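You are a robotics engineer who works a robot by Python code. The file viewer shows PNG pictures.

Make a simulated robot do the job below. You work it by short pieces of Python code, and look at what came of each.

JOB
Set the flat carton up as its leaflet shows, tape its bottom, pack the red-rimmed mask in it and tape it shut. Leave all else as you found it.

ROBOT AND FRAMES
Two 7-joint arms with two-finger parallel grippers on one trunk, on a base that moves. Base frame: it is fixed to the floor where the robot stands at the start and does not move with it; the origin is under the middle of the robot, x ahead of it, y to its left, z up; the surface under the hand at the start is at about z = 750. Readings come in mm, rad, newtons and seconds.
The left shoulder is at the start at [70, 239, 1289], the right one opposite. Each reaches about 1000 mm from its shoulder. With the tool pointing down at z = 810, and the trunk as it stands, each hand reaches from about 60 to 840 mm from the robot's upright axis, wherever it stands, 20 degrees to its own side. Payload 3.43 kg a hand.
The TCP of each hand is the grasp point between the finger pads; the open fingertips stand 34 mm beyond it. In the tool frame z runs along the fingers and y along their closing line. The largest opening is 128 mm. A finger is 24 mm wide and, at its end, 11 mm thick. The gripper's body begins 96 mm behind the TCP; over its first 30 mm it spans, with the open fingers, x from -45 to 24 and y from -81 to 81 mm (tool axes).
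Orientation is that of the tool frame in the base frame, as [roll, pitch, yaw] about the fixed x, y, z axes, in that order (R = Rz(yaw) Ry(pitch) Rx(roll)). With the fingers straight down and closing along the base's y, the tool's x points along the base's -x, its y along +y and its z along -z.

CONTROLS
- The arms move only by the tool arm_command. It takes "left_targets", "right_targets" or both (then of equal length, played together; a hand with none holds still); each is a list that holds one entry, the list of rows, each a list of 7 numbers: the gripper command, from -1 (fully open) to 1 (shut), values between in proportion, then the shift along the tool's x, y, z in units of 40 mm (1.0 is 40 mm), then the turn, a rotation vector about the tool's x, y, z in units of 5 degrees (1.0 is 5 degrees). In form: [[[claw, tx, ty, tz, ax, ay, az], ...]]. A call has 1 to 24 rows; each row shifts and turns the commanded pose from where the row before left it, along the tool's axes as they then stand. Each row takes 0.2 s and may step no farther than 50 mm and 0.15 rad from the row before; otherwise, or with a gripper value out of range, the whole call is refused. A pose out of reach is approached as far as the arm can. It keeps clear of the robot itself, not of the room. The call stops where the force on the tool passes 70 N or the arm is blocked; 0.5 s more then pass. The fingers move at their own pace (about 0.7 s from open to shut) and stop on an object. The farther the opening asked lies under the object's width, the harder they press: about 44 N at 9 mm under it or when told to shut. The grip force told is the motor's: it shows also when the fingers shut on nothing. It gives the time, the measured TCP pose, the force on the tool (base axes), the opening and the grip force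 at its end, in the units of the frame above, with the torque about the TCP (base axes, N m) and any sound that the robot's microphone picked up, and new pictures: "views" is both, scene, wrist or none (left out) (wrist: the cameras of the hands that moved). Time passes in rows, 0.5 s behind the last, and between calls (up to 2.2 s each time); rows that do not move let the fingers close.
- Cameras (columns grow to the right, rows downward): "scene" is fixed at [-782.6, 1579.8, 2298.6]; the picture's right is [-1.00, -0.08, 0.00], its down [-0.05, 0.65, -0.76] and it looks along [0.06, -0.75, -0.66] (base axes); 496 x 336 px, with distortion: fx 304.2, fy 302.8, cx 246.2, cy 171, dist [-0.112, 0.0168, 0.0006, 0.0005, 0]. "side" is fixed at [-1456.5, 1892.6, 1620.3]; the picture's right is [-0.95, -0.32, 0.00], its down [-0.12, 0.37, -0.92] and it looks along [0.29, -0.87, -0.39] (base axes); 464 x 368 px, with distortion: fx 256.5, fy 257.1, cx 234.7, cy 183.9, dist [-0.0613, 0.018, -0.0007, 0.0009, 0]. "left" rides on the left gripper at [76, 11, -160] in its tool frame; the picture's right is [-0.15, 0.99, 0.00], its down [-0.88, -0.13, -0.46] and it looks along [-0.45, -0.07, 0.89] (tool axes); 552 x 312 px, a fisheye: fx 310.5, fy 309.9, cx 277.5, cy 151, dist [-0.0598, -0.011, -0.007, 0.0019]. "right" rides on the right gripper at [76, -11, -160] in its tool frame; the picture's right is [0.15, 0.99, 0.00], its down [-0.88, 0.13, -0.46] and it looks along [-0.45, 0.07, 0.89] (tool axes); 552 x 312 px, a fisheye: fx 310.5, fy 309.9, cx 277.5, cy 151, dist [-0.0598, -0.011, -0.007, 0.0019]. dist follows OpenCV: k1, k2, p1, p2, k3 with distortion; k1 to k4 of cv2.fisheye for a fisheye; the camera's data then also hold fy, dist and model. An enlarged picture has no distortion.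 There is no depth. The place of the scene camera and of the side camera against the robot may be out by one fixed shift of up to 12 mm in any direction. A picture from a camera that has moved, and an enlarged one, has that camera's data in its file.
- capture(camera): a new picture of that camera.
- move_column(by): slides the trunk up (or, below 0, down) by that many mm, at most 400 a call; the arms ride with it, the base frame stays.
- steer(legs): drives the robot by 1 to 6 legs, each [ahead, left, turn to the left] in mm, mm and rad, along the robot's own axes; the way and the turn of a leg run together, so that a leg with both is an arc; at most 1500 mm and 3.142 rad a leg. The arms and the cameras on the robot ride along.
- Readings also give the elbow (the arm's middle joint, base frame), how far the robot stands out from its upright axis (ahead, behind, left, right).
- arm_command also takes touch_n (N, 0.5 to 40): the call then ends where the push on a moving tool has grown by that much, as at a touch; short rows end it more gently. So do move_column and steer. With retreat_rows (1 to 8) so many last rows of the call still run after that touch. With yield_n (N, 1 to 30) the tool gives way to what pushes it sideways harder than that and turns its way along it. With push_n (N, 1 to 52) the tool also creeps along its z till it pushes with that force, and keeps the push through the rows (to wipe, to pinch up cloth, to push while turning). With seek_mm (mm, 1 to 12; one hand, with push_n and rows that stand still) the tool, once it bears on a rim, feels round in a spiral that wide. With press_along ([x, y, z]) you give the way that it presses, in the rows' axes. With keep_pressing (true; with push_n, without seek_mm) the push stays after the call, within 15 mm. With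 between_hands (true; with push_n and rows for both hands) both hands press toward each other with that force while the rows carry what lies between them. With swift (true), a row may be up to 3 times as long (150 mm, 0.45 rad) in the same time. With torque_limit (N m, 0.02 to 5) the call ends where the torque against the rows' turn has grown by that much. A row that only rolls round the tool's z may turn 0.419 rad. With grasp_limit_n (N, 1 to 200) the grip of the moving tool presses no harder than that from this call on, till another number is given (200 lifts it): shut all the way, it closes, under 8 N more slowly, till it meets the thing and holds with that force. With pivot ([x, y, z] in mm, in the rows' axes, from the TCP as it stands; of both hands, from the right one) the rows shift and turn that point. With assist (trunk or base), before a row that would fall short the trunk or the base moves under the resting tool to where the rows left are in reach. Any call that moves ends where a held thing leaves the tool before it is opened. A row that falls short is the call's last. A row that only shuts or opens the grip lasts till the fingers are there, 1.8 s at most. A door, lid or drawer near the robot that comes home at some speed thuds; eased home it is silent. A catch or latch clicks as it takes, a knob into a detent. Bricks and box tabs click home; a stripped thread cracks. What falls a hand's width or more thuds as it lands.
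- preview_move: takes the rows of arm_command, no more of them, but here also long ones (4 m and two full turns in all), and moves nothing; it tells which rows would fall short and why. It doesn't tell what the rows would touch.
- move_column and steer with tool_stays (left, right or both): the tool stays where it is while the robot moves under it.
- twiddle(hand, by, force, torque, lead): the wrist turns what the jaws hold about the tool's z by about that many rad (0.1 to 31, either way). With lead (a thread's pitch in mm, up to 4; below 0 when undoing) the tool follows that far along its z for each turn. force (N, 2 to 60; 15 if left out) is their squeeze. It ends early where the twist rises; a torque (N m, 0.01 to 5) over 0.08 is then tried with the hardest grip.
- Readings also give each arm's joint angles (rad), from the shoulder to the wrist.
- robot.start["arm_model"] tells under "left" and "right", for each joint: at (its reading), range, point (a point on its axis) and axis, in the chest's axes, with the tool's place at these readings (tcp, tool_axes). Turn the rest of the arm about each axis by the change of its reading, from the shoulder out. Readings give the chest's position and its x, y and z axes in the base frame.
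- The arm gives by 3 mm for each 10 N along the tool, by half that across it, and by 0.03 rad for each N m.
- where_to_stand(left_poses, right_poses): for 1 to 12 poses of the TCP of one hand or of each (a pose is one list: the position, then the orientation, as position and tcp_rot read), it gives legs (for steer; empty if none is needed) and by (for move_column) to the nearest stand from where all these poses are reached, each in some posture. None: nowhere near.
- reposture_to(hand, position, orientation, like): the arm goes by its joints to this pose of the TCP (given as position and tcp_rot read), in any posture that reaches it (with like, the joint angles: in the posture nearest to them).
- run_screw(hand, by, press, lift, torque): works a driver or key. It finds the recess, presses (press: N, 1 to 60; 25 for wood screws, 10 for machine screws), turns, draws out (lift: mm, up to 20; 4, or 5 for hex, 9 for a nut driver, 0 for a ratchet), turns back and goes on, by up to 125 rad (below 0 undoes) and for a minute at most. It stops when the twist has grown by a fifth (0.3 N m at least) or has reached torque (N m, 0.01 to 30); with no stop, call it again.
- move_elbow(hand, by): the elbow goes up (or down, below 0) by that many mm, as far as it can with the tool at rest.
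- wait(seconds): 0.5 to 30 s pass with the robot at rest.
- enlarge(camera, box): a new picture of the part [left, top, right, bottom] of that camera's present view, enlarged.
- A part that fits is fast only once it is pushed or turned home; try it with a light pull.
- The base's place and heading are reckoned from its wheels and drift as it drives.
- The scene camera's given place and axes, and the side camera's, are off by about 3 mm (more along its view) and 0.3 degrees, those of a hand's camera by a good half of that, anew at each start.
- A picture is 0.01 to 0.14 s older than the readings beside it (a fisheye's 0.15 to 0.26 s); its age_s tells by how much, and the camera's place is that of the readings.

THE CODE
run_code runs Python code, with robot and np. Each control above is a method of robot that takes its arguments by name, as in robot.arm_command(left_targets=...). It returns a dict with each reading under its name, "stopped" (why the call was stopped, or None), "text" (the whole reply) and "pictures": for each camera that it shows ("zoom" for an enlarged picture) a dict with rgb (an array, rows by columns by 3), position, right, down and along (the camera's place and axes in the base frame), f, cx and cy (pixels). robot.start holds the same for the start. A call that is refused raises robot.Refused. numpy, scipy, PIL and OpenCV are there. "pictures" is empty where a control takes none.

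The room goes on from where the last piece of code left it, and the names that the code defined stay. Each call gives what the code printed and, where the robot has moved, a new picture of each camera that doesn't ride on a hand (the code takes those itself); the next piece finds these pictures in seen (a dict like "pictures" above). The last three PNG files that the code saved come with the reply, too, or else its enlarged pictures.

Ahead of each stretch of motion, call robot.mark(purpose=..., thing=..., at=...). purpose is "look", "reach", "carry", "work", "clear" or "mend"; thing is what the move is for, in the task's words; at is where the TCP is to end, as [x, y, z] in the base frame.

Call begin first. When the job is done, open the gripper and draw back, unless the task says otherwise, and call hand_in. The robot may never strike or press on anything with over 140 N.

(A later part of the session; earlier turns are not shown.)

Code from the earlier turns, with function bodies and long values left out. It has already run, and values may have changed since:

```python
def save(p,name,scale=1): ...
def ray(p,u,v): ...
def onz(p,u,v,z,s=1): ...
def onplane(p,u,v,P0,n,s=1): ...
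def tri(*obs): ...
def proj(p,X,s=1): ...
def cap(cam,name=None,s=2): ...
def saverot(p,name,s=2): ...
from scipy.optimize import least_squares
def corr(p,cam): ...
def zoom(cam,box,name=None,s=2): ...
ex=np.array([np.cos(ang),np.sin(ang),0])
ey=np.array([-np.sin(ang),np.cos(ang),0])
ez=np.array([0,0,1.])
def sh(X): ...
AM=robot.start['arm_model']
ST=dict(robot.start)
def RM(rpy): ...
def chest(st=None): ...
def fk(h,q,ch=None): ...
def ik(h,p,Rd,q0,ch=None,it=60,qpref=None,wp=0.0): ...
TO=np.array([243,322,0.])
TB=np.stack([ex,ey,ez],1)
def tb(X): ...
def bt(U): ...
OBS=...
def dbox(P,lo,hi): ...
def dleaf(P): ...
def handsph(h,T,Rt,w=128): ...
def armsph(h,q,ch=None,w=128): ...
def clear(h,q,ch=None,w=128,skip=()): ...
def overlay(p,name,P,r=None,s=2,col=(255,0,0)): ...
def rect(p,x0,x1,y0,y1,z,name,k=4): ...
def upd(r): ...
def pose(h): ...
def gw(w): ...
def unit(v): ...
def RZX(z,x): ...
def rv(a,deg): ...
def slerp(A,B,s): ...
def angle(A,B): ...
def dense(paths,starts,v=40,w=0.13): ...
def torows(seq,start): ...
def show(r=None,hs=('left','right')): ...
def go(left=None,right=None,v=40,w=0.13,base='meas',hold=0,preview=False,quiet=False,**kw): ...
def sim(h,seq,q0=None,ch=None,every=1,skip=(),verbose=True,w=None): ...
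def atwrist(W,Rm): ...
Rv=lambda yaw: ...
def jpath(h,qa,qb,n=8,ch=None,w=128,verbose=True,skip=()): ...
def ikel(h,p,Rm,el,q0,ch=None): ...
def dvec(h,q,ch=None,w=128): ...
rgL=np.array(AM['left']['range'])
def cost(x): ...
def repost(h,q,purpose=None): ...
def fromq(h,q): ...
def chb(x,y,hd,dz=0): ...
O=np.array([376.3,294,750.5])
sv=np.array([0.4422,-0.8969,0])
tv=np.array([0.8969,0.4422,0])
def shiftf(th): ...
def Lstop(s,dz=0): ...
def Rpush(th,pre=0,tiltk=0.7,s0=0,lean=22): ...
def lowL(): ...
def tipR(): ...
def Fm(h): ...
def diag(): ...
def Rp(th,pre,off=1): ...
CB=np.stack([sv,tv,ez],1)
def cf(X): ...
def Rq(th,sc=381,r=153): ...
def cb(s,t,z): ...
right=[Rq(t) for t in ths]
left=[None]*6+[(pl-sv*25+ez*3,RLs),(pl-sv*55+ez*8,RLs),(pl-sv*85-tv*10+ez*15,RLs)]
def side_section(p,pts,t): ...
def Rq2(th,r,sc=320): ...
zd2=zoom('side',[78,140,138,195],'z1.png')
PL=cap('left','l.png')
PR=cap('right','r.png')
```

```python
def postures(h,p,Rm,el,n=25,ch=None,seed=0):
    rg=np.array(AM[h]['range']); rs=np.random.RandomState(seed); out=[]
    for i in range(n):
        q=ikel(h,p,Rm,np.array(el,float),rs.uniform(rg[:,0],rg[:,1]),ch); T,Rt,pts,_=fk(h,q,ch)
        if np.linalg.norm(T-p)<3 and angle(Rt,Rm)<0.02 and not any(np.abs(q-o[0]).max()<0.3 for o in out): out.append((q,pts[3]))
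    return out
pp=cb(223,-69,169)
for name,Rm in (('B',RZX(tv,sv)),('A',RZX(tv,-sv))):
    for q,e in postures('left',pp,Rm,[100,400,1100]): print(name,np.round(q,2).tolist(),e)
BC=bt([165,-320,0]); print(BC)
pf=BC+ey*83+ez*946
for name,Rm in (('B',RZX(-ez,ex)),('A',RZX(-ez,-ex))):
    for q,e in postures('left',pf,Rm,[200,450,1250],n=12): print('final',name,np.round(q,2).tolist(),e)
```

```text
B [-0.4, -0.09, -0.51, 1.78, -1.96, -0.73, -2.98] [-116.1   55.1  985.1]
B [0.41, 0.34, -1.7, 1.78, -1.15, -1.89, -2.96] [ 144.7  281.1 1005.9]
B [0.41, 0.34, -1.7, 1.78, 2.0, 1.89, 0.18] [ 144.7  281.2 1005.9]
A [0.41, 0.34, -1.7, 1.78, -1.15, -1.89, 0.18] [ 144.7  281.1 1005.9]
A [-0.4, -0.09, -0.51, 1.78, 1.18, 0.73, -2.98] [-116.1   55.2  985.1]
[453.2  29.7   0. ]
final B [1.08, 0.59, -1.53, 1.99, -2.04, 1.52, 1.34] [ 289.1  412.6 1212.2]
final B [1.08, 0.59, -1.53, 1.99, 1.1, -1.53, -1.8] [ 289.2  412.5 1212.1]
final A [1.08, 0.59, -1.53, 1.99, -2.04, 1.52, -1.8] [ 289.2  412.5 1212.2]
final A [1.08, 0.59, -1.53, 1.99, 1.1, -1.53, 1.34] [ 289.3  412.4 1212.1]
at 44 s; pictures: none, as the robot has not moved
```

```python
def dtube(P):
    U=(P-O)@CB; return dbox(U,[78,-157,0],[345,127,175])
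def yawed(deg): return rv(ez,-deg)@RZX(tv,sv)
Rpin=yawed(10); tip=cb(235,-38,169); ppin=tip-Rpin[:,2]*34
Rpre=yawed(30); ppre=cb(215,-178,169)-Rpre[:,2]*34
qpre=ikel('left',ppre,Rpre,[50,350,1050],[0.3,0.4,-1.6,1.8,-1.15,-1.7,-2.9]); print(np.round(qpre,2).tolist(),fk('left',qpre)[2][3],fk('left',qpre)[0]-ppre)
qL=np.array(ST['left_joint angles'])
for s_ in np.linspace(0,1,11):
    q=qL+s_*(qpre-qL); P,rr=armsph('left',q,w=50); T,Rt,pts,_=fk('left',q); print('%.1f'%s_,cf(T),np.round(Rt[:,2],2).tolist(),'tube',(dtube(P)-rr).min().round(),'table',clear('left',q,w=50)['table'],pts[3])
D2=dense({'left':[(ppin,Rpin,gw(50))]},{'left':(ppre,Rpre)},v=30)['left']; Q2=sim('left',D2,qpre,skip=('table',))
```

```text
[0.27, 0.58, -1.89, 1.98, -1.49, -1.55, -2.93] [  52.9  361.6 1023.6] [0. 0. 0.]
0.0 [  4.3 -42.8  45.1] [0.4, -0.81, -0.42] tube 40.0 table (22, 52) [  96.4  511.9 1195.4]
0.1 [ 19.8 -92.2  -8.8] [0.3, -0.76, -0.58] tube 27.0 table (-7, 32) [  98.9  500.9 1176.5]
0.2 [  32.4 -130.8  -49.8] [0.24, -0.68, -0.69] tube 46.0 table (-10, 26) [  99.9  489.  1157.5]
0.3 [  47.9 -157.1  -76.9] [0.25, -0.59, -0.77] tube 43.0 table (-18, 62) [  99.2  476.1 1138.7]
0.4 [  70.  -172.7  -88.9] [0.32, -0.51, -0.8] tube 23.0 table (-12, 58) [  97.   462.3 1120.2]
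0.5 [  99.4 -180.5  -84.1] [0.44, -0.44, -0.78] tube -6.0 table (-8, 28) [  93.2  447.5 1102.1]
0.6 [ 133.6 -184.2  -61.3] [0.58, -0.4, -0.71] tube -6.0 table (-7, 30) [  87.9  431.9 1084.6]
0.7 [ 167.1 -186.9  -20.8] [0.73, -0.36, -0.58] tube 2.0 table (-7, 34) [  81.1  415.5 1067.9]
0.8 [ 193.  -190.9   34.9] [0.87, -0.3, -0.4] tube -2.0 table (-7, 52) [  73.   398.2 1052. ]
0.9 [ 204.8 -197.5  100.7] [0.96, -0.21, -0.2] tube 6.0 table (58, 53) [  63.5  380.3 1037.2]
1.0 [ 198.  -207.4  169. ] [1.0, -0.07, -0.0] tube 18.0 table (132, 52) [  52.9  361.6 1023.6]
0 [304.9  31.1 919.5] err 0 0.00 elb [  62.8  352.9 1019.7] [0.28, 0.56, -1.84, 1.97, -1.44, -1.57, -2.94] [('post', (302, 9)), ('post2', (302, 9)), ('board', (316, 9))]
1 [332.1  37.6 919.5] err 0 0.00 elb [  73.6  343.3 1015.9] [0.29, 0.53, -1.79, 1.95, -1.38, -1.59, -2.95] [('post2', (292, 9)), ('post', (293, 9)), ('board', (308, 9))]
2 [359.2  44.  919.5] err 0 0.00 elb [  85.2  332.7 1012.4] [0.31, 0.5, -1.74, 1.92, -1.33, -1.61, -2.96] [('post', (283, 9)), ('post2', (283, 9)), ('board', (299, 9))]
3 [386.4  50.5 919.5] err 0 0.00 elb [  97.6  321.1 1009.3] [0.32, 0.46, -1.68, 1.88, -1.28, -1.63, -2.97] [('post', (272, 9)), ('post2', (272, 9)), ('board', (290, 9))]
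4 [413.5  56.9 919.5] err 0 0.00 elb [ 110.8  308.5 1006.7] [0.34, 0.42, -1.63, 1.84, -1.23, -1.65, -2.97] [('post', (261, 9)), ('post2', (261, 9)), ('board', (281, 9))]
at 44 s; pictures: none, as the robot has not moved
```

```python
def cost(x):
    Qs=[qL,x,qpre]; res=[]; prev=fk('left',qL)[0]
    for j in range(2):
        for s in np.linspace(0,1,9)[1:]:
            q=Qs[j]+s*(Qs[j+1]-Qs[j]); P,rr=armsph('left',q,w=50); U=(P-TO)@TB
            lim=min(22+40*s,45) if j==0 else min(18+80*(1-s),45)
            res.append([np.linalg.norm(np.maximum(lim-(dtube(P)-rr),0)),np.linalg.norm(np.maximum(lim-(dbox(U,*OBS['table'])-rr),0)),np.linalg.norm(np.maximum(40-(dbox(U,*OBS['post2'])-rr),0))])
            T=fk('left',q)[0]; res.append((T-prev)*0.25); prev=T
        res.append((Qs[j+1]-Qs[j])*np.array([12,12,10,10,5,5,5]))
    res.append([max(-2.85-x[6],0)*200])
    return np.concatenate([np.ravel(a) for a in res])
s=least_squares(cost,np.array([0.6,0.9,-1.5,2.0,-0.6,-0.1,-2.8]),bounds=(rgL[:,0]+.05,rgL[:,1]-.05),max_nfev=40); qv=s.x; print(np.round(qv,2).tolist(),s.cost)
for qa,qb in((qL,qv),(qv,qpre)):
  for s_ in np.linspace(0,1,6)[1:]:
    q=qa+s_*(qb-qa); P,rr=armsph('left',q,w=50); T,Rt,pts,_=fk('left',q); print('%.1f'%s_,cf(T),np.round(Rt[:,2],2).tolist(),'tube',(dtube(P)-rr).min().round(),'table',clear('left',q,w=50)['table'],pts[3])
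```

```text
[0.83, 1.25, -2.02, 2.26, -1.75, 0.39, -1.87] 1008.5532416931737
0.2 [   9.8 -132.9   50.6] [0.15, -0.86, -0.49] tube 28.0 table (26, 36) [  85.4  521.3 1209.8]
0.4 [   3.6 -202.1   60.5] [-0.04, -0.83, -0.56] tube 41.0 table (50, 36) [  73.7  529.7 1224.2]
0.6 [  -1.4 -248.7   75.3] [-0.14, -0.76, -0.63] tube 83.0 table (98, 36) [  61.5  537.2 1238.6]
0.8 [   4.4 -276.6   98.8] [-0.14, -0.71, -0.69] tube 81.0 table (135, 36) [  48.7  543.7 1252.9]
1.0 [  24.6 -293.2  136.4] [-0.06, -0.7, -0.71] tube 85.0 table (172, 36) [  35.3  549.2 1267.1]
0.2 [ 112.8 -276.4  142. ] [0.19, -0.83, -0.52] tube 62.0 table (146, 52) [  60.4  528.6 1216.9]
0.4 [ 178.2 -253.   156.7] [0.46, -0.83, -0.31] tube 55.0 table (126, 52) [  74.7  498.9 1164.4]
0.6 [ 214.3 -227.1  170.4] [0.71, -0.69, -0.13] tube 47.0 table (128, 78) [  77.8  460.6 1112.7]
0.8 [ 219.6 -207.9  175.4] [0.91, -0.42, -0.02] tube 26.0 table (124, 78) [  70.2  414.5 1064.7]
1.0 [ 198.  -207.4  169. ] [1.0, -0.07, -0.0] tube 18.0 table (132, 52) [  52.9  361.6 1023.6]
at 44 s; pictures: none, as the robot has not moved
```

```python
robot.mark(purpose='reach',thing='carton: its top wall at the near end',at=ppin.tolist())
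r=repost('left',qv)
qa=np.array(ST['left_joint angles']); ok=True
for s_ in np.linspace(0,1,6)[1:]:
    q=qa+s_*(qpre-qa); P,rr=armsph('left',q,w=50); T,Rt,pts,_=fk('left',q); d=(dtube(P)-rr).min(); print('%.1f'%s_,cf(T),'tube',d.round()); ok&=d>8
print(ok)
```

```text
t 48.9 stopped: None 
  left [126.3 141.7 883. ] z [-0.06, -0.7, -0.71] x [-0.68, -0.49, 0.55] F [-0.4, 0.3, -1.6] T [-0.03, -0.02, -0.01] w 50.0 0.0 elb [30.9, 544.0, 1263.6] q [0.77, 1.25, -1.96, 2.25, -1.76, 0.4, -1.88]
0.2 [ 114.5 -277.8  141.2] tube 62.0
0.4 [ 179.6 -254.1  156.7] tube 57.0
0.6 [ 215.1 -228.   171. ] tube 48.0
0.8 [ 220.2 -208.7  176.4] tube 26.0
1.0 [ 199.3 -208.1  170.8] tube 18.0
True
at 49 s; pictures: scene, side
```

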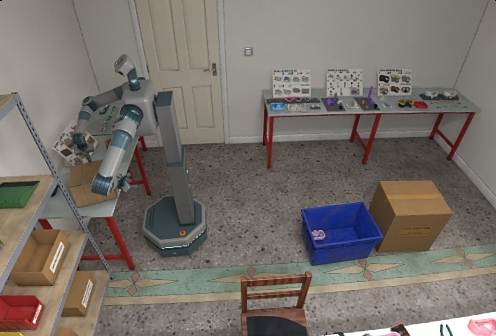

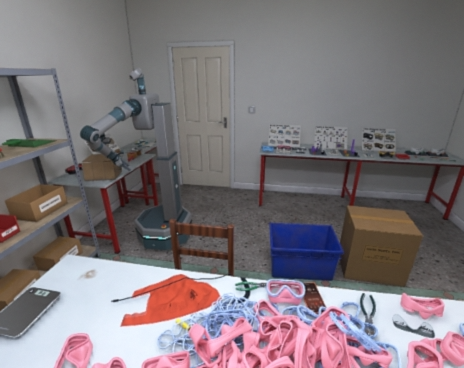

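```python
r=repost('left',qpre)
PL=cap('left','l.png'); zd2=zoom('side',[78,140,138,195],'z1.png'); PR=cap('right','r.png')
```

```text
t 52.5 stopped: None 
  left [279.4  24.9 919.8] z [1.0, -0.07, 0.0] x [-0.07, -1.0, 0.0] F [0.4, 0.4, 0.4] T [0.02, -0.01, -0.01] w 50.0 0.0 elb [32.4, 360.3, 1023.1] q [0.21, 0.6, -1.82, 1.98, -1.52, -1.48, -2.93]
at 52 s; pictures: scene, side, l.png, z1.png, r.png
```

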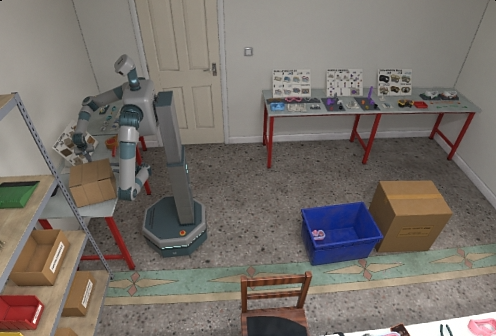

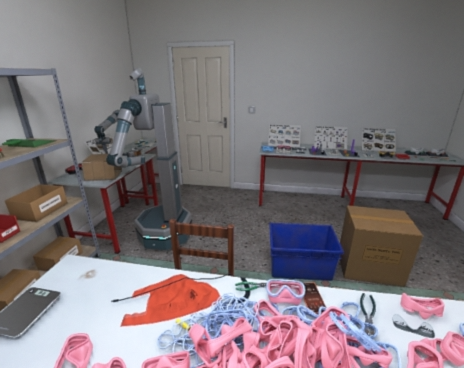

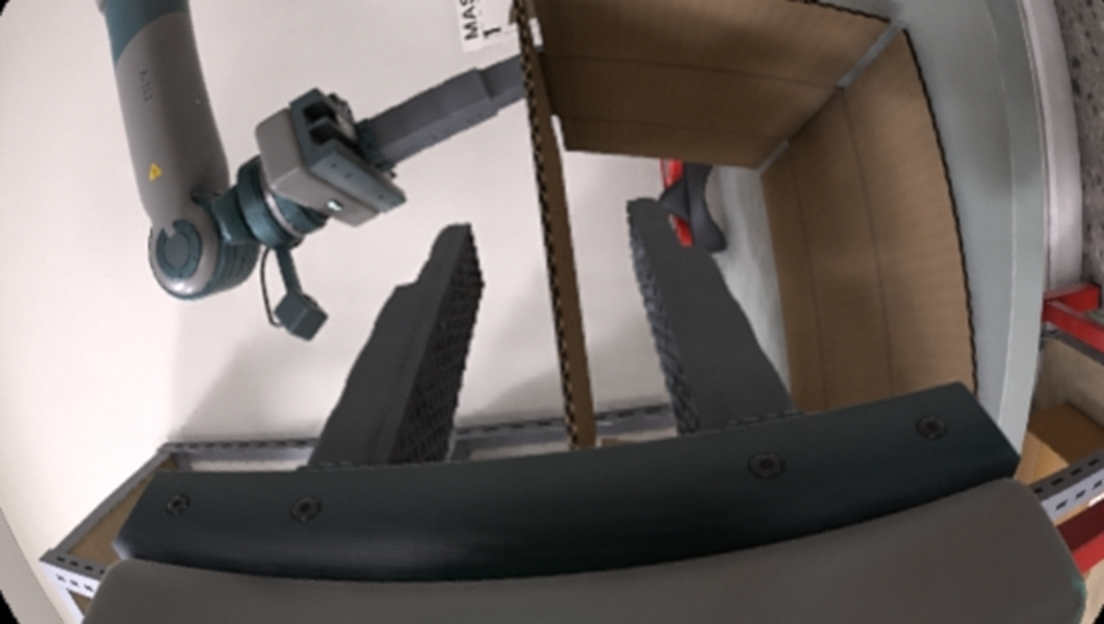

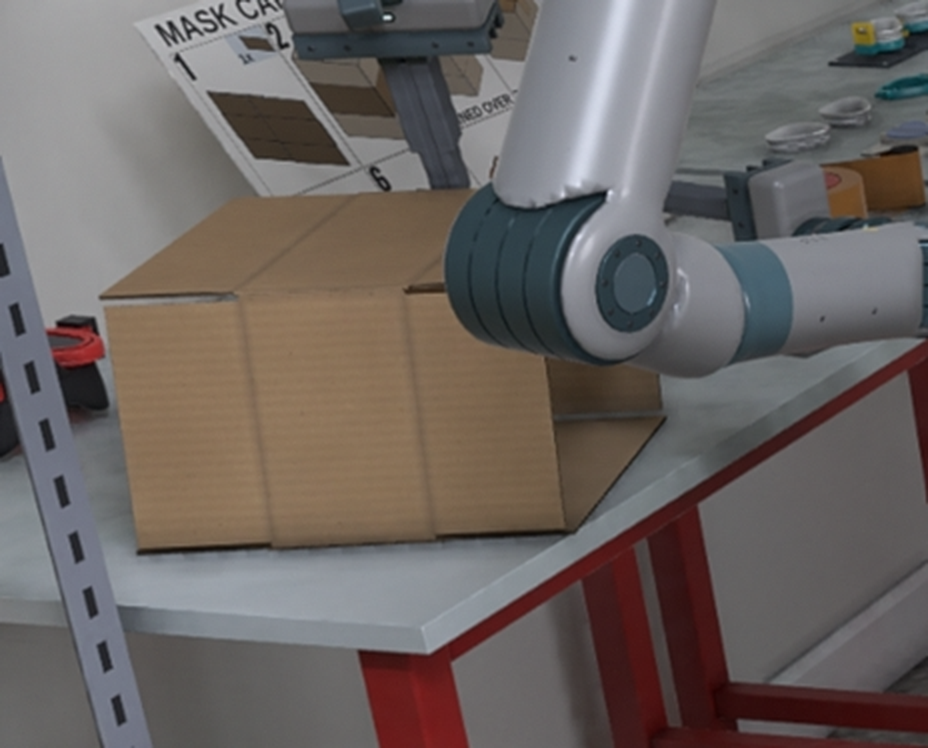

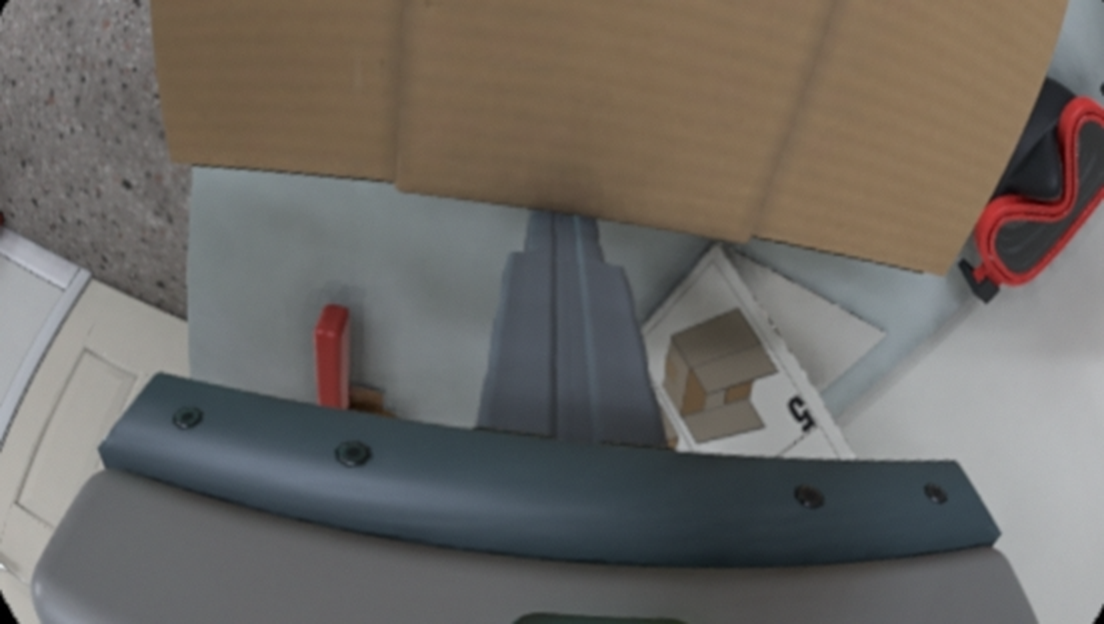

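```python
zl=zoom('left',[250,0,500,200],'z1.png'); zq=zoom('scene',[62,152,122,212],'z2.png'); zd2=zoom('side',[82,150,126,184],'z3.png')
```

```text
at 52 s; pictures: z1.png, z2.png, z3.png
```

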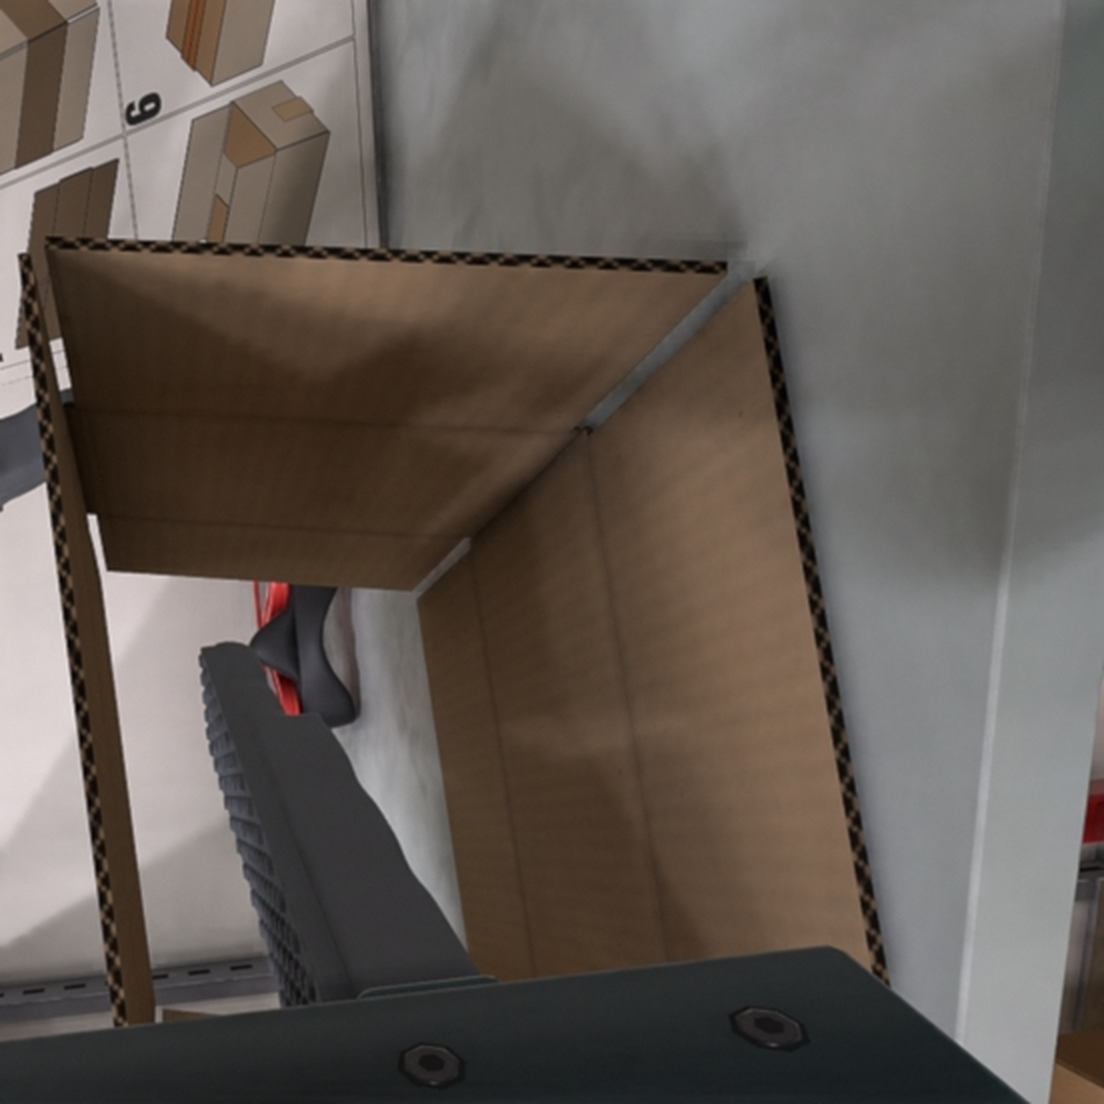

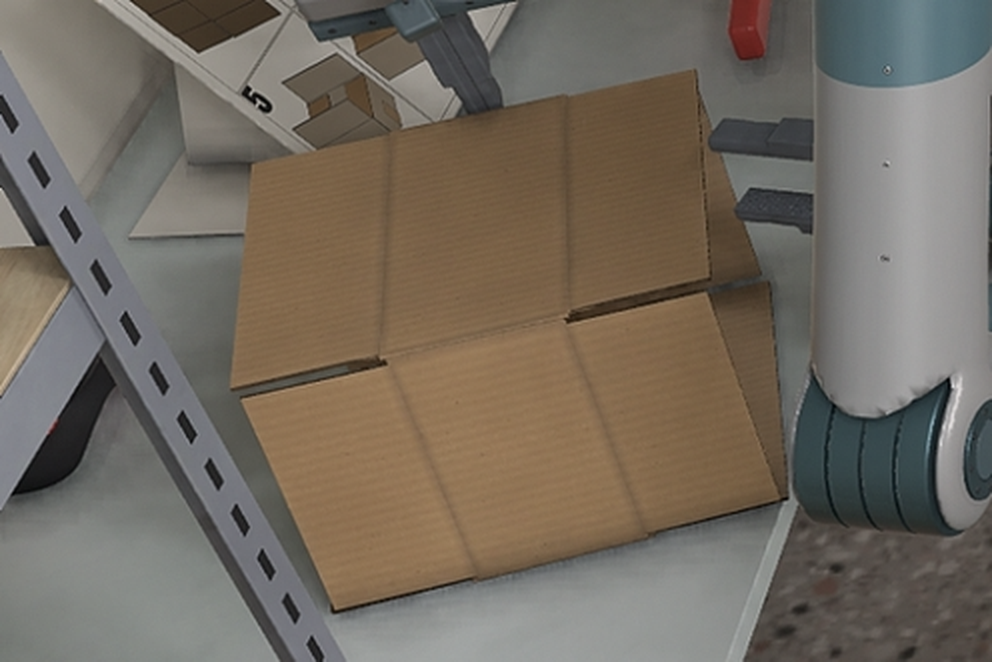

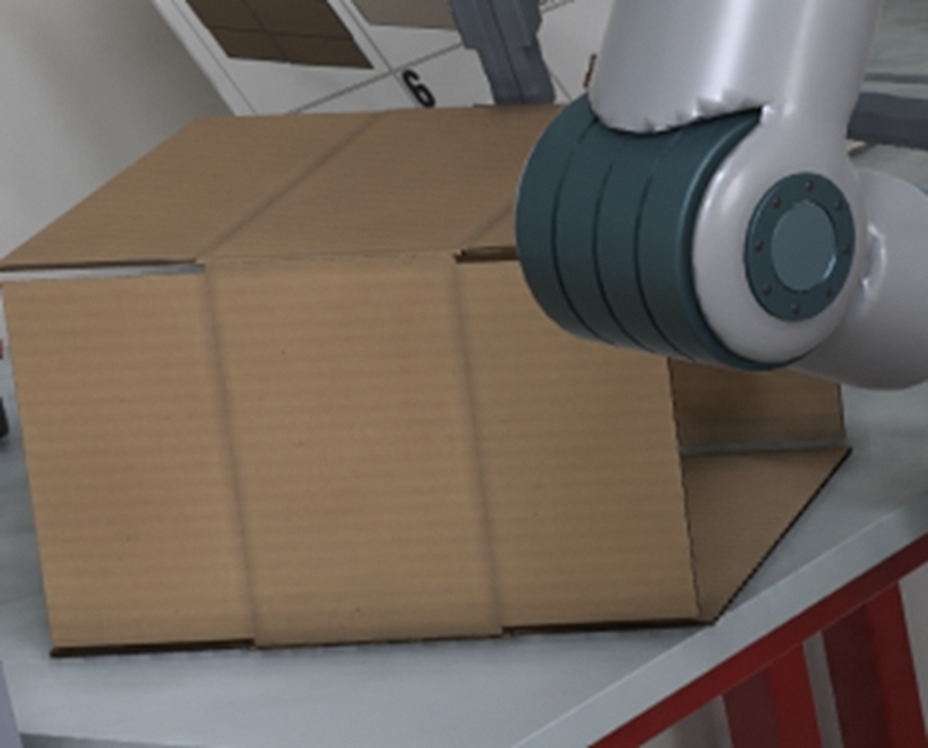

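```python
def T3(*o): X,r=tri(*o); return cf(X),np.round(r,1)
print('top flap near R',T3((zl,22,254,2),(zq,695,69,2),(PR,170,162,2)))
print('short flap near bottom',T3((zl,726,263,2),(zq,762,274,2)))
print('bottom flap near R',T3((zl,756,279,2),(zq,771,282,2),(zd2,850,448,2)))
for n,uv in dict(end=(755,279),crN=(590,430),crF=(470,543),endF=(418,598),crN2=(668,960),crF2=(527,975),end2=(868,960)).items(): print(n,cf(onz(zl,*uv,753,2)))
print('thick',cf(onz(zl,767,279,750,2)))
for n,uv in dict(fR=(252,162),fL=(231,388),nR=(695,69),nL=(709,278),cfR=(392,134),cnR=(566,95),cfL=(380,356),cnL=(569,311)).items(): print(n,cf(onz(zq,*uv,921,2)))
for n,uv in dict(a=(170,162),b=(397,190),c=(750,241),d=(944,275)).items(): print(n,cf(onz(PR,*uv,921,2)))
print('top edge z',[cf(onplane(zl,*uv,cb(0,-160,0),tv,2)) for uv in((21,256),(31,256),(112,1020),(124,1020),(46,238),(46,249),(726,263),(726,273))])
```

```text
top flap near R (array([ 337.4, -158.8,  172.5]), array([1.2, 1.8, 1.3]))
short flap near bottom (array([ 309.6, -155.4,    4.9]), array([1.6, 1.6]))
bottom flap near R (array([ 301.4, -160.2,    3.4]), array([2.4, 0.8, 1.8]))
end [ 300.1 -162.6    2.5]
crN [301.6 -80.8   2.5]
crF [302.5  33.3   2.5]
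endF [300.3 116.8   2.5]
crN2 [131.5 -77.6   2.5]
crF2 [110.   41.7   2.5]
end2 [ 141.9 -162.     2.5]
thick [ 299.9 -162.1   -0.5]
fR [345.9 124.8 170.5]
fL [109.9 124.5 170.5]
nR [ 343.4 -157.4  170.5]
nL [ 108.8 -156.9  170.5]
cfR [343.5  37.7 170.5]
cnR [345.4 -73.2 170.5]
cfL [107.3  39.  170.5]
cnL [108.4 -72.2 170.5]
a [ 337.4 -160.7  170.5]
b [341.1 -73.3 170.5]
c [340.9  41.1 170.5]
d [338.3 127.  170.5]
top edge z [array([ 336.5, -160. ,  171.6]), array([ 336. , -160. ,  169.1]), array([ 146.9, -160. ,  172.4]), array([ 146.6, -160. ,  169.5]), array([ 340. , -160. ,  164.9]), array([ 337.2, -160. ,  165.2]), array([ 306.4, -160. ,    6.5]), array([ 304. , -160. ,    6.8])]
at 52 s; pictures: none, as the robot has not moved
```

```python
Rpin=yawed(10); tip=cb(232,-43,171); ppin=tip-Rpin[:,2]*34
Rm_=yawed(18); pmid=cb(226,-110,171)-Rm_[:,2]*34
left=[(pmid,Rm_,gw(40)),(ppin,Rpin,gw(24))]
go(left=left,preview=True)
robot.mark(purpose='reach',thing='carton: its top wall at the near end',at=ppin.tolist())
r=go(left=left,v=[30,22])
print(cf(pose('left')[0]),cf(ppin))
PL=cap('left','l.png'); zq=zoom('scene',[62,152,122,212],'z2.png')
```

```text
4 rows: every row is in reach
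t 55.1 stopped: None {"left joints allow a turn about the tool's z of": [0.0, -5.934]}
  left [407.1  57.6 920.8] z [0.96, 0.28, -0.0] x [0.28, -0.96, -0.0] F [-0.3, 0.6, 0.3] T [0.02, -0.04, -0.04] w 23.7 0.0 elb [89.6, 306.4, 999.6] q [0.28, 0.44, -1.56, 1.86, -1.28, -1.6, -3.0]
[225.6 -76.9 170.3] [226.1 -76.5 171. ]
at 55 s; pictures: scene, side, l.png, z2.png
```

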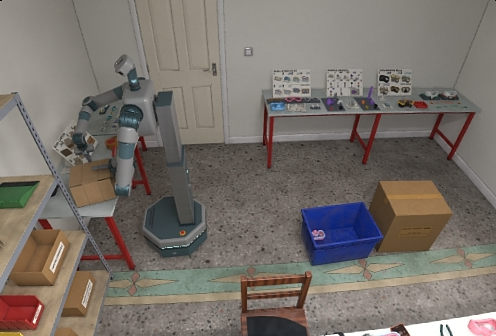

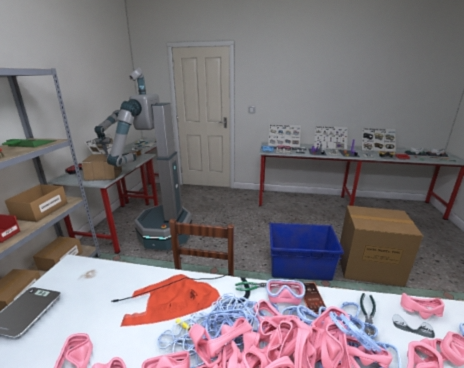

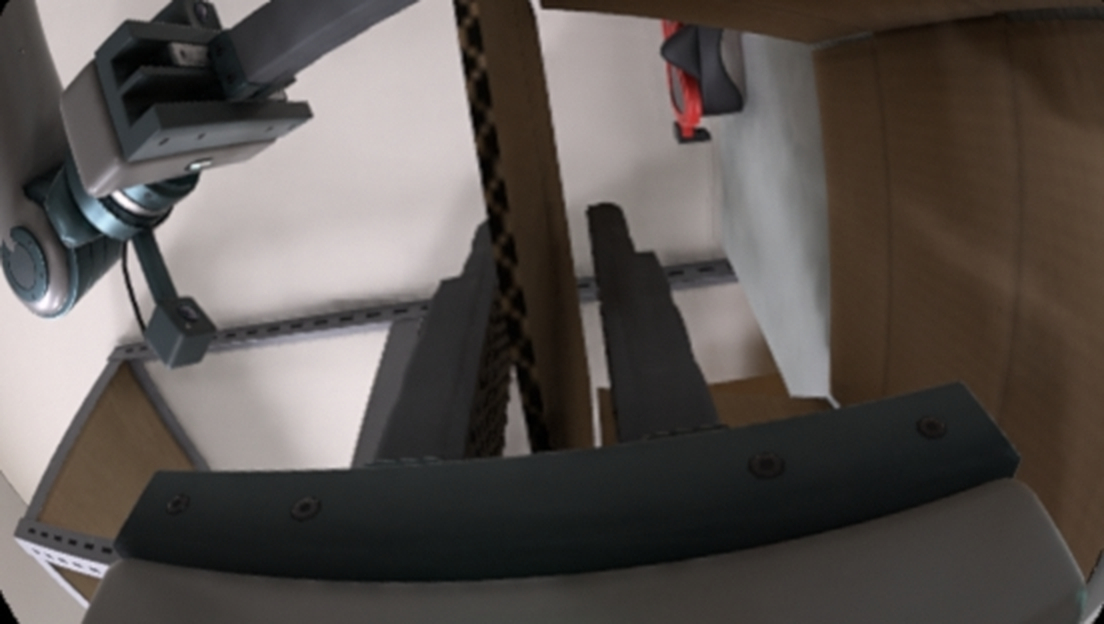

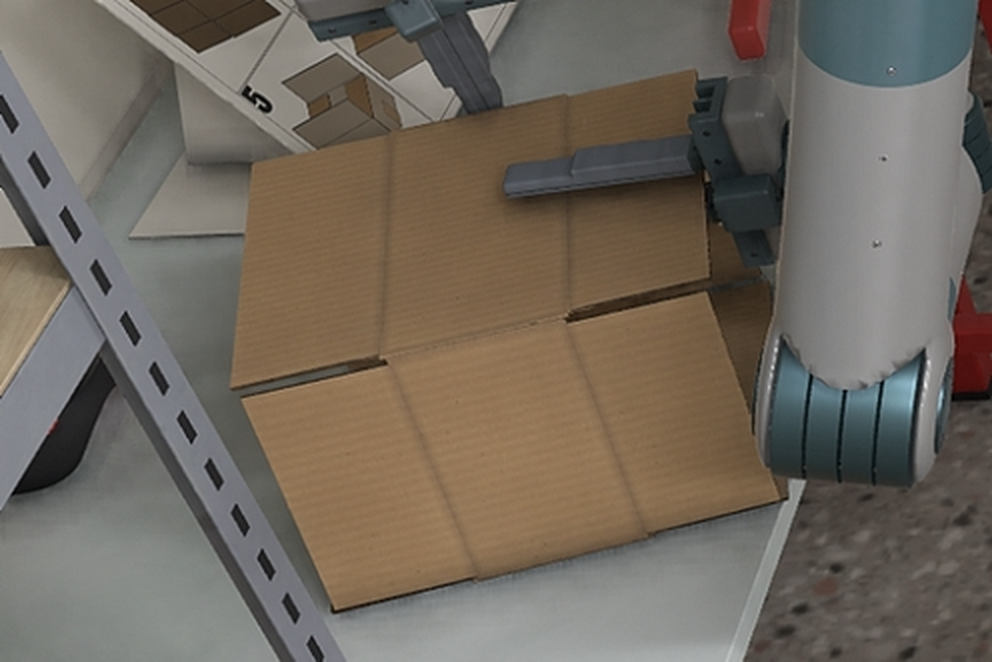

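```python
r=go(left=[(ppin,Rpin,1)],base='cmd',hold=1)
pg,Rg=pose('left')
W0p=cb(224.5,-17.5,171); W0R=np.stack([sv,-tv,ez],1)
BU,BV=175,-325
W1p=bt([BU,BV+85,750+142.5]); W1R=np.stack([ex,ez,ey],1)
print(np.linalg.det(W0R),np.linalg.det(W1R))
def held(Wp,WR): return (Wp+WR@W0R.T@(pg-W0p), WR@W0R.T@Rg)
corners=np.array([[x+dx,y,z] for x in(-119,119) for y in(-142.5,142.5) for z,dx in((1.5,0),(-171,-35))])
yawT=np.degrees(np.arctan2(ey[1],ey[0])-np.arctan2(tv[1],tv[0])); print(yawT)
def Wpose(phi,yf,pf,gap):
    WR=rv(ez,yawT*yf)@rv(sv,-phi)@W0R
    cen0=W0p+W0R@np.array([-17,0,-85]); cen1=W1p+W1R@np.array([-17,0,-85]); cen=cen0+(cen1-cen0)*pf
    Wp=cen-WR@np.array([-17,0,-85]); zmin=(Wp+corners@WR.T)[:,2].min(); Wp[2]+=750+gap-zmin
    return Wp,WR
print(np.round(Wpose(90,1,1,0)[1]-W1R,3).max())
keys=[(3,0,0,25),(20,0.03,0.1,30),(40,0.12,0.3,30),(60,0.3,0.55,30),(78,0.6,0.8,30),(88,0.88,0.95,25),(90,1,1,12)]
left=[held(*Wpose(*k)) for k in keys]
for k in keys:
    Wp,WR=Wpose(*k); Pc=Wp+corners@WR.T; U=(Pc-TO)@TB; print(k,U.min(0),U.max(0),'leaf',dleaf(U).min().round())
Rr0=RZX(-ez,ey)
right=[(bt([310,-440,1010]),slerp(pose('right')[1],Rr0,.6)),(bt([330,-490,1090]),Rr0)]
D=go(left=left,preview=True); QL=sim('left',D['left'],every=2,w=3)
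D=go(right=right,preview=True); QR=sim('right',D['right'],every=2)
```

```text
t 55.8 stopped: None {'left_mean force': [-0.35, 0.42, 0.01], 'right_mean force': [0.19, -0.45, 0.12], "left joints allow a turn about the tool's z of": [0.0, -5.934]}
  left [407.   57.4 921. ] z [0.96, 0.28, -0.0] x [0.28, -0.96, -0.0] F [0.2, 0.5, 0.5] T [-0.02, -0.09, -0.02] w 3.1 44.2 elb [89.6, 306.4, 999.6] q [0.28, 0.44, -1.56, 1.86, -1.28, -1.6, -3.0]
-0.9999704500000001 -0.9999999999999999
72.20524836818672
-0.0
(3, 0, 0, 25) [  -7.2 -421.8  775. ] [355.9 -77.6 962.2] leaf 158.0
(20, 0.03, 0.1, 30) [ -27.4 -421.1  780. ] [ 372.9  -93.2 1039.6] leaf 154.0
(40, 0.12, 0.3, 30) [ -38.7 -436.3  780. ] [ 377.6 -107.9 1095.3] leaf 153.0
(60, 0.3, 0.55, 30) [ -34.2 -461.9  780. ] [ 364.7 -119.7 1113.1] leaf 160.0
(78, 0.6, 0.8, 30) [ -13.6 -458.4  780. ] [ 335.6 -160.7 1094.6] leaf 147.0
(88, 0.88, 0.95, 25) [   9.7 -426.4  775. ] [ 307.  -215.5 1065.8] leaf 121.0
(90, 1, 1, 12) [  21. -411.  762.] [ 294.  -238.5 1047. ] leaf 110.0
21 rows: left hand would fall short: row 6, 7, 10, 11, 15, 16, 17, 18, 19, 20, 21 (row 6: joint 6, 7 at its end (1 is at the shoulder); short by 15.0 mm and 0.122 rad; another posture of the arm reaches the last pose; with assist the robot looks for a place from which the rows are in reach)
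0 [411.   59.4 955.8] err 0 0.00 elb [ 179.5  322.8 1041.1] [0.56, 0.43, -1.86, 1.99, -1.05, -1.87, -2.98] [('table', (131, 78)), ('post', (191, 9)), ('post2', (191, 9))]
2 [428.1  62.2 991.5] err 0 0.00 elb [ 235.   329.  1078.2] [0.72, 0.41, -1.88, 2.19, -0.73, -1.99, -2.98] [('post', (136, 9)), ('post2', (136, 9)), ('board', (141, 9))]
4 [ 447.2   64.8 1019.7] err 10 0.04 elb [ 258.3  330.9 1098. ] [0.79, 0.41, -1.71, 2.3, -0.4, -1.99, -2.98] [('post', (113, 9)), ('post2', (113, 9)), ('board', (114, 9))]
6 [ 468.3   67.2 1040.5] err 18 0.08 elb [ 278.3  326.6 1113.4] [0.83, 0.39, -1.48, 2.32, -0.03, -1.99, -2.98] [('post', (95, 9)), ('board', (95, 9)), ('post2', (95, 9))]
8 [ 480.2   72.6 1040.4] err 1 0.00 elb [ 330.1  342.2 1191.6] [1.07, 0.4, -1.59, 2.26, 0.39, -1.99, -2.62] [('post', (41, 9)), ('post2', (41, 9)), ('board', (44, 9))]
10 [ 492.1   78.1 1040.3] err 0 0.00 elb [ 325.9  348.  1190.9] [1.05, 0.42, -1.44, 2.18, 0.59, -1.95, -2.6] [('post', (43, 9)), ('post2', (43, 9)), ('board', (46, 9))]
12 [ 490.9   88.3 1026.7] err 0 0.00 elb [ 310.1  355.2 1174.9] [0.99, 0.44, -1.32, 2.12, 0.7, -1.93, -2.49] [('post', (57, 10)), ('board', (57, 10)), ('post2', (57, 10))]
14 [ 489.8   98.5 1013.1] err 0 0.00 elb [ 292.9  363.3 1160.2] [0.93, 0.47, -1.21, 2.06, 0.8, -1.89, -2.39] [('post', (62, 10)), ('board', (62, 10)), ('post2', (62, 10))]
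16 [477.8 104.2 998. ] err 0 0.00 elb [ 272.1  369.5 1142.2] [0.86, 0.49, -1.14, 2.07, 0.81, -1.87, -2.26] [('post', (77, 11)), ('board', (77, 11)), ('post2', (77, 11))]
18 [465.9 109.9 982.9] err 0 0.00 elb [ 248.9  375.9 1125.3] [0.78, 0.52, -1.08, 2.08, 0.81, -1.84, -2.12] [('post', (91, 12)), ('board', (91, 12)), ('post2', (91, 12))]
20 [452.7 110.  964.1] err 0 0.00 elb [ 230.   374.6 1108.2] [0.72, 0.52, -1.06, 2.09, 0.76, -1.83, -1.99] [('post', (106, 12)), ('board', (106, 12)), ('post2', (106, 12))]
7 rows: every row is in reach
0 [537.  -38.4 963.1] err 0 0.00 elb [ 521.6 -313.8 1272.9] [1.31, 0.23, -1.76, 1.66, -1.93, 1.59, -0.28] [('table', (179, 37)), ('leaf', (189, 52)), ('post', (291, 83))]
2 [588.5 -57.9 994.4] err 0 0.00 elb [ 526.6 -351.3 1292.1] [1.35, 0.32, -1.68, 1.6, -1.86, 1.54, -0.36] [('leaf', (159, 52)), ('table', (210, 37)), ('wall', (244, 78))]
4 [ 623.3  -83.2 1036.7] err 0 0.00 elb [ 527.7 -389.3 1313.5] [1.39, 0.41, -1.61, 1.59, -1.78, 1.53, -0.4] [('leaf', (153, 52)), ('wall', (212, 78)), ('table', (252, 37))]
6 [ 641.4 -114.2 1090. ] err 0 0.00 elb [ 523.8 -431.  1338.1] [1.44, 0.51, -1.54, 1.61, -1.69, 1.55, -0.41] [('leaf', (169, 53)), ('wall', (199, 80)), ('table', (306, 36))]
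at 56 s; pictures: scene, side
```

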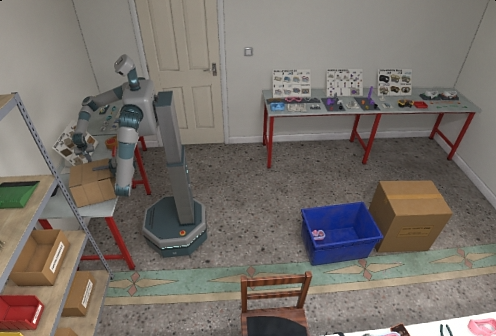

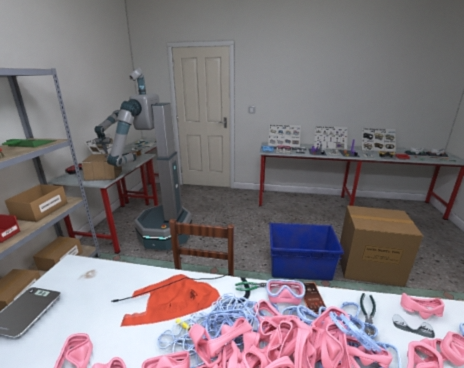

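```python
ctool=((W0p+corners@W0R.T)-pg)@Rg     # tube corners in the tool frame
qL=np.array(ST['left_joint angles']); offL=pg-fk('left',qL)[0]
pE,RE=held(*Wpose(90,1,1,25)); qE=ikel('left',pE-offL,RE,[230,420,1280],[1.08,0.59,-1.53,1.99,1.1,-1.53,-1.8]); print(np.round(qE,2).tolist(),fk('left',qE)[2][3])
def tubeinfo(q):
    T,Rt,pts,_=fk('left',q); Pc=T+offL+ctool@Rt.T; U=(Pc-TO)@TB; return U
def cost(x):
    Qs=[qL]+list(x.reshape(2,7))+[qE]; res=[]; prev=fk('left',qL)[0]
    for j in range(3):
        for s in np.linspace(0,1,6)[1:]:
            q=Qs[j]+s*(Qs[j+1]-Qs[j]); P,rr=armsph('left',q,w=3); U=(P-TO)@TB; Ut=tubeinfo(q)
            lim=min(50*s,30) if j==0 else (25 if j==2 else 30)
            res.append([np.linalg.norm(np.maximum(750+lim-Ut[:,2],0))*2,np.linalg.norm(np.maximum(80-(dbox(U,*OBS['post2'])-rr),0)),np.linalg.norm(np.maximum(Ut[:,0]-380,0)),np.linalg.norm(np.maximum(-60-Ut[:,0],0)),np.linalg.norm(np.maximum(Ut[:,1]+60,0)),np.linalg.norm(np.maximum(-500-Ut[:,1],0))])
            T=fk('left',q)[0]; res.append((T-prev)*0.3); prev=T
        res.append((Qs[j+1]-Qs[j])*np.array([15,15,15,15,10,10,10]))
    X=x.reshape(2,7); res.append(np.maximum(-1.75-X[:,5],0)*300); res.append(np.maximum(-2.8-X[:,6],0)*200)
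    return np.concatenate([np.ravel(a) for a in res])
x0=np.r_[qL+(qE-qL)/3,qL+(qE-qL)*2/3]
s=least_squares(cost,x0,max_nfev=40); QV=[qL]+list(s.x.reshape(2,7))+[qE]; print(s.cost,np.round(QV,2).tolist())
left=[]
for j in range(3):
    for s_ in np.linspace(0,1,5)[1:]:
        q=QV[j]+s_*(QV[j+1]-QV[j]); Ut=tubeinfo(q); T,Rt,pts,_=fk('left',q); left.append((T+offL,Rt)); print(T,np.round(Rt[:,2],2).tolist(),Ut.min(0),Ut.max(0),pts[3],clear('left',q,w=3)['post2'])
left.append(held(*Wpose(90,1,1,8)))
D=go(left=left,preview=True); QL=sim('left',D['left'],every=3,w=3)
```

```text
[1.19, 0.61, -1.63, 2.12, 0.99, -1.48, -1.66] [ 298.7  420.3 1249.8]
3346.619034720919 [[0.28, 0.44, -1.56, 1.86, -1.28, -1.6, -3.0], [0.6, 0.86, -1.65, 2.42, -0.93, -1.18, -2.8], [0.67, 0.96, -1.16, 2.6, 0.21, -1.22, -1.85], [1.19, 0.61, -1.63, 2.12, 0.99, -1.48, -1.66]]
[422.5  71.2 954.1] [0.99, 0.16, -0.03] [  27.9 -404.5  761.7] [363.7 -97.8 965.2] [ 101.4  351.4 1028.5] (264, 9)
[430.7  81.5 989.2] [1.0, 0.04, -0.06] [  46.5 -385.7  778.3] [ 362.3 -126.1 1012.8] [ 110.8  394.2 1061. ] (249, 9)
[ 428.7   87.7 1028.5] [0.99, -0.09, -0.08] [  43.4 -390.7  800.7] [ 356.4 -135.5 1064.7] [ 114.7  433.1 1097.5] (240, 13)
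[ 416.4   89.7 1071.3] [0.97, -0.21, -0.1] [  12.  -419.9  828.5] [ 352.5 -124.7 1119.9] [ 112.3  467.5 1136.8] (228, 54)
[ 435.2  111.2 1073.9] [0.96, -0.17, -0.24] [  10.8 -433.   785.9] [ 356.4 -123.2 1168.9] [ 114.5  475.  1148. ] (190, 54)
[ 442.4  124.5 1080.1] [0.92, -0.16, -0.36] [ -21.6 -445.7  785.2] [ 377.5 -134.7 1207. ] [ 115.9  482.4 1159.6] (169, 54)
[ 439.1  129.7 1090.6] [0.86, -0.19, -0.47] [ -45.7 -453.5  824.4] [ 381.4 -155.4 1230.9] [ 116.6  489.8 1171.7] (164, 54)
[ 426.   127.8 1105.5] [0.78, -0.25, -0.57] [ -58.8 -454.7  879.6] [ 367.  -179.7 1255. ] [ 116.5  497.1 1184.1] (162, 56)
[ 438.9  113.4 1056.3] [0.65, -0.23, -0.72] [ -42.9 -465.2  824.8] [ 361.8 -199.1 1205.7] [ 163.6  481.2 1186.6] (155, 15)
[ 445.4  103.6 1017.8] [0.5, -0.18, -0.85] [ -25.  -464.8  788.7] [ 343.5 -215.5 1154.5] [ 211.   463.2 1198.7] (117, 14)
[448.3 101.8 991.8] [0.33, -0.1, -0.94] [  -4.1 -447.6  772. ] [ 318.9 -228.4 1104.6] [ 256.7  442.9 1220. ] (80, 12)
[450.6 109.2 980.1] [0.17, 0.02, -0.99] [  21. -411.  775.] [ 294.  -238.5 1060. ] [ 298.7  420.3 1249.8] (44, 11)
31 rows: left hand would fall short: row 9, 10, 11, 12, 13, 16 (row 9: joint 4 at its end (1 is at the shoulder); short by 3.0 mm and 0.052 rad; another posture of the arm reaches the last pose; with assist the robot looks for a place from which the rows are in reach)
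0 [415.8  64.7 936.1] err 0 0.00 elb [  92.5  328.2 1013.4] [0.31, 0.49, -1.56, 1.92, -1.24, -1.54, -2.98] [('table', (106, 78)), ('post', (276, 9)), ('post2', (276, 9))]
3 [432.7  82.4 986.2] err 0 0.00 elb [ 102.4  392.3 1057. ] [0.41, 0.65, -1.56, 2.13, -1.12, -1.36, -2.91] [('table', (158, 78)), ('post2', (257, 9)), ('post', (258, 12))]
6 [ 424.6   89.6 1047. ] err 0 0.00 elb [ 100.4  448.2 1108.8] [0.5, 0.81, -1.57, 2.34, -0.98, -1.19, -2.85] [('table', (222, 78)), ('post', (234, 54)), ('post2', (234, 54))]
9 [ 427.8  101.4 1069.6] err 0 0.00 elb [ 100.3  467.6 1132.4] [0.55, 0.87, -1.51, 2.44, -0.79, -1.15, -2.71] [('post', (207, 54)), ('board', (207, 54)), ('post2', (207, 54))]
12 [ 439.1  115.4 1072.5] err 0 0.00 elb [ 104.3  473.2 1141.3] [0.57, 0.89, -1.43, 2.47, -0.57, -1.16, -2.54] [('post', (183, 54)), ('board', (183, 54)), ('post2', (183, 54))]
15 [ 444.5  125.4 1077.2] err 4 0.01 elb [ 107.   479.1 1150.9] [0.59, 0.91, -1.34, 2.49, -0.35, -1.18, -2.36] [('post', (165, 54)), ('board', (165, 54)), ('post2', (165, 54))]
18 [ 441.2  130.6 1087.7] err 28 0.06 elb [ 108.6  486.8 1163.1] [0.61, 0.93, -1.23, 2.49, -0.07, -1.2, -2.12] [('post', (147, 54)), ('board', (147, 54)), ('post2', (147, 54))]
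21 [ 428.1  128.7 1102.5] err 51 0.11 elb [ 107.8  495.1 1176.4] [0.62, 0.96, -1.11, 2.49, 0.22, -1.21, -1.88] [('post', (129, 56)), ('board', (129, 56)), ('post2', (129, 56))]
24 [ 444.2  109.4 1034. ] err 0 0.00 elb [ 168.2  459.3 1156. ] [0.72, 0.8, -1.16, 2.42, 0.51, -1.38, -1.9] [('post', (147, 15)), ('post2', (147, 15)), ('board', (148, 15))]
27 [450.3 102.7 988.8] err 0 0.00 elb [ 221.8  422.  1149.7] [0.81, 0.66, -1.2, 2.23, 0.74, -1.58, -1.89] [('post', (105, 13)), ('board', (105, 13)), ('post2', (105, 13))]
30 [452.7 110.  960.1] err 0 0.00 elb [ 249.3  396.6 1146.5] [0.85, 0.58, -1.24, 2.08, 0.83, -1.71, -1.88] [('post', (86, 12)), ('board', (86, 12)), ('post2', (86, 12))]
at 56 s; pictures: scene, side
```

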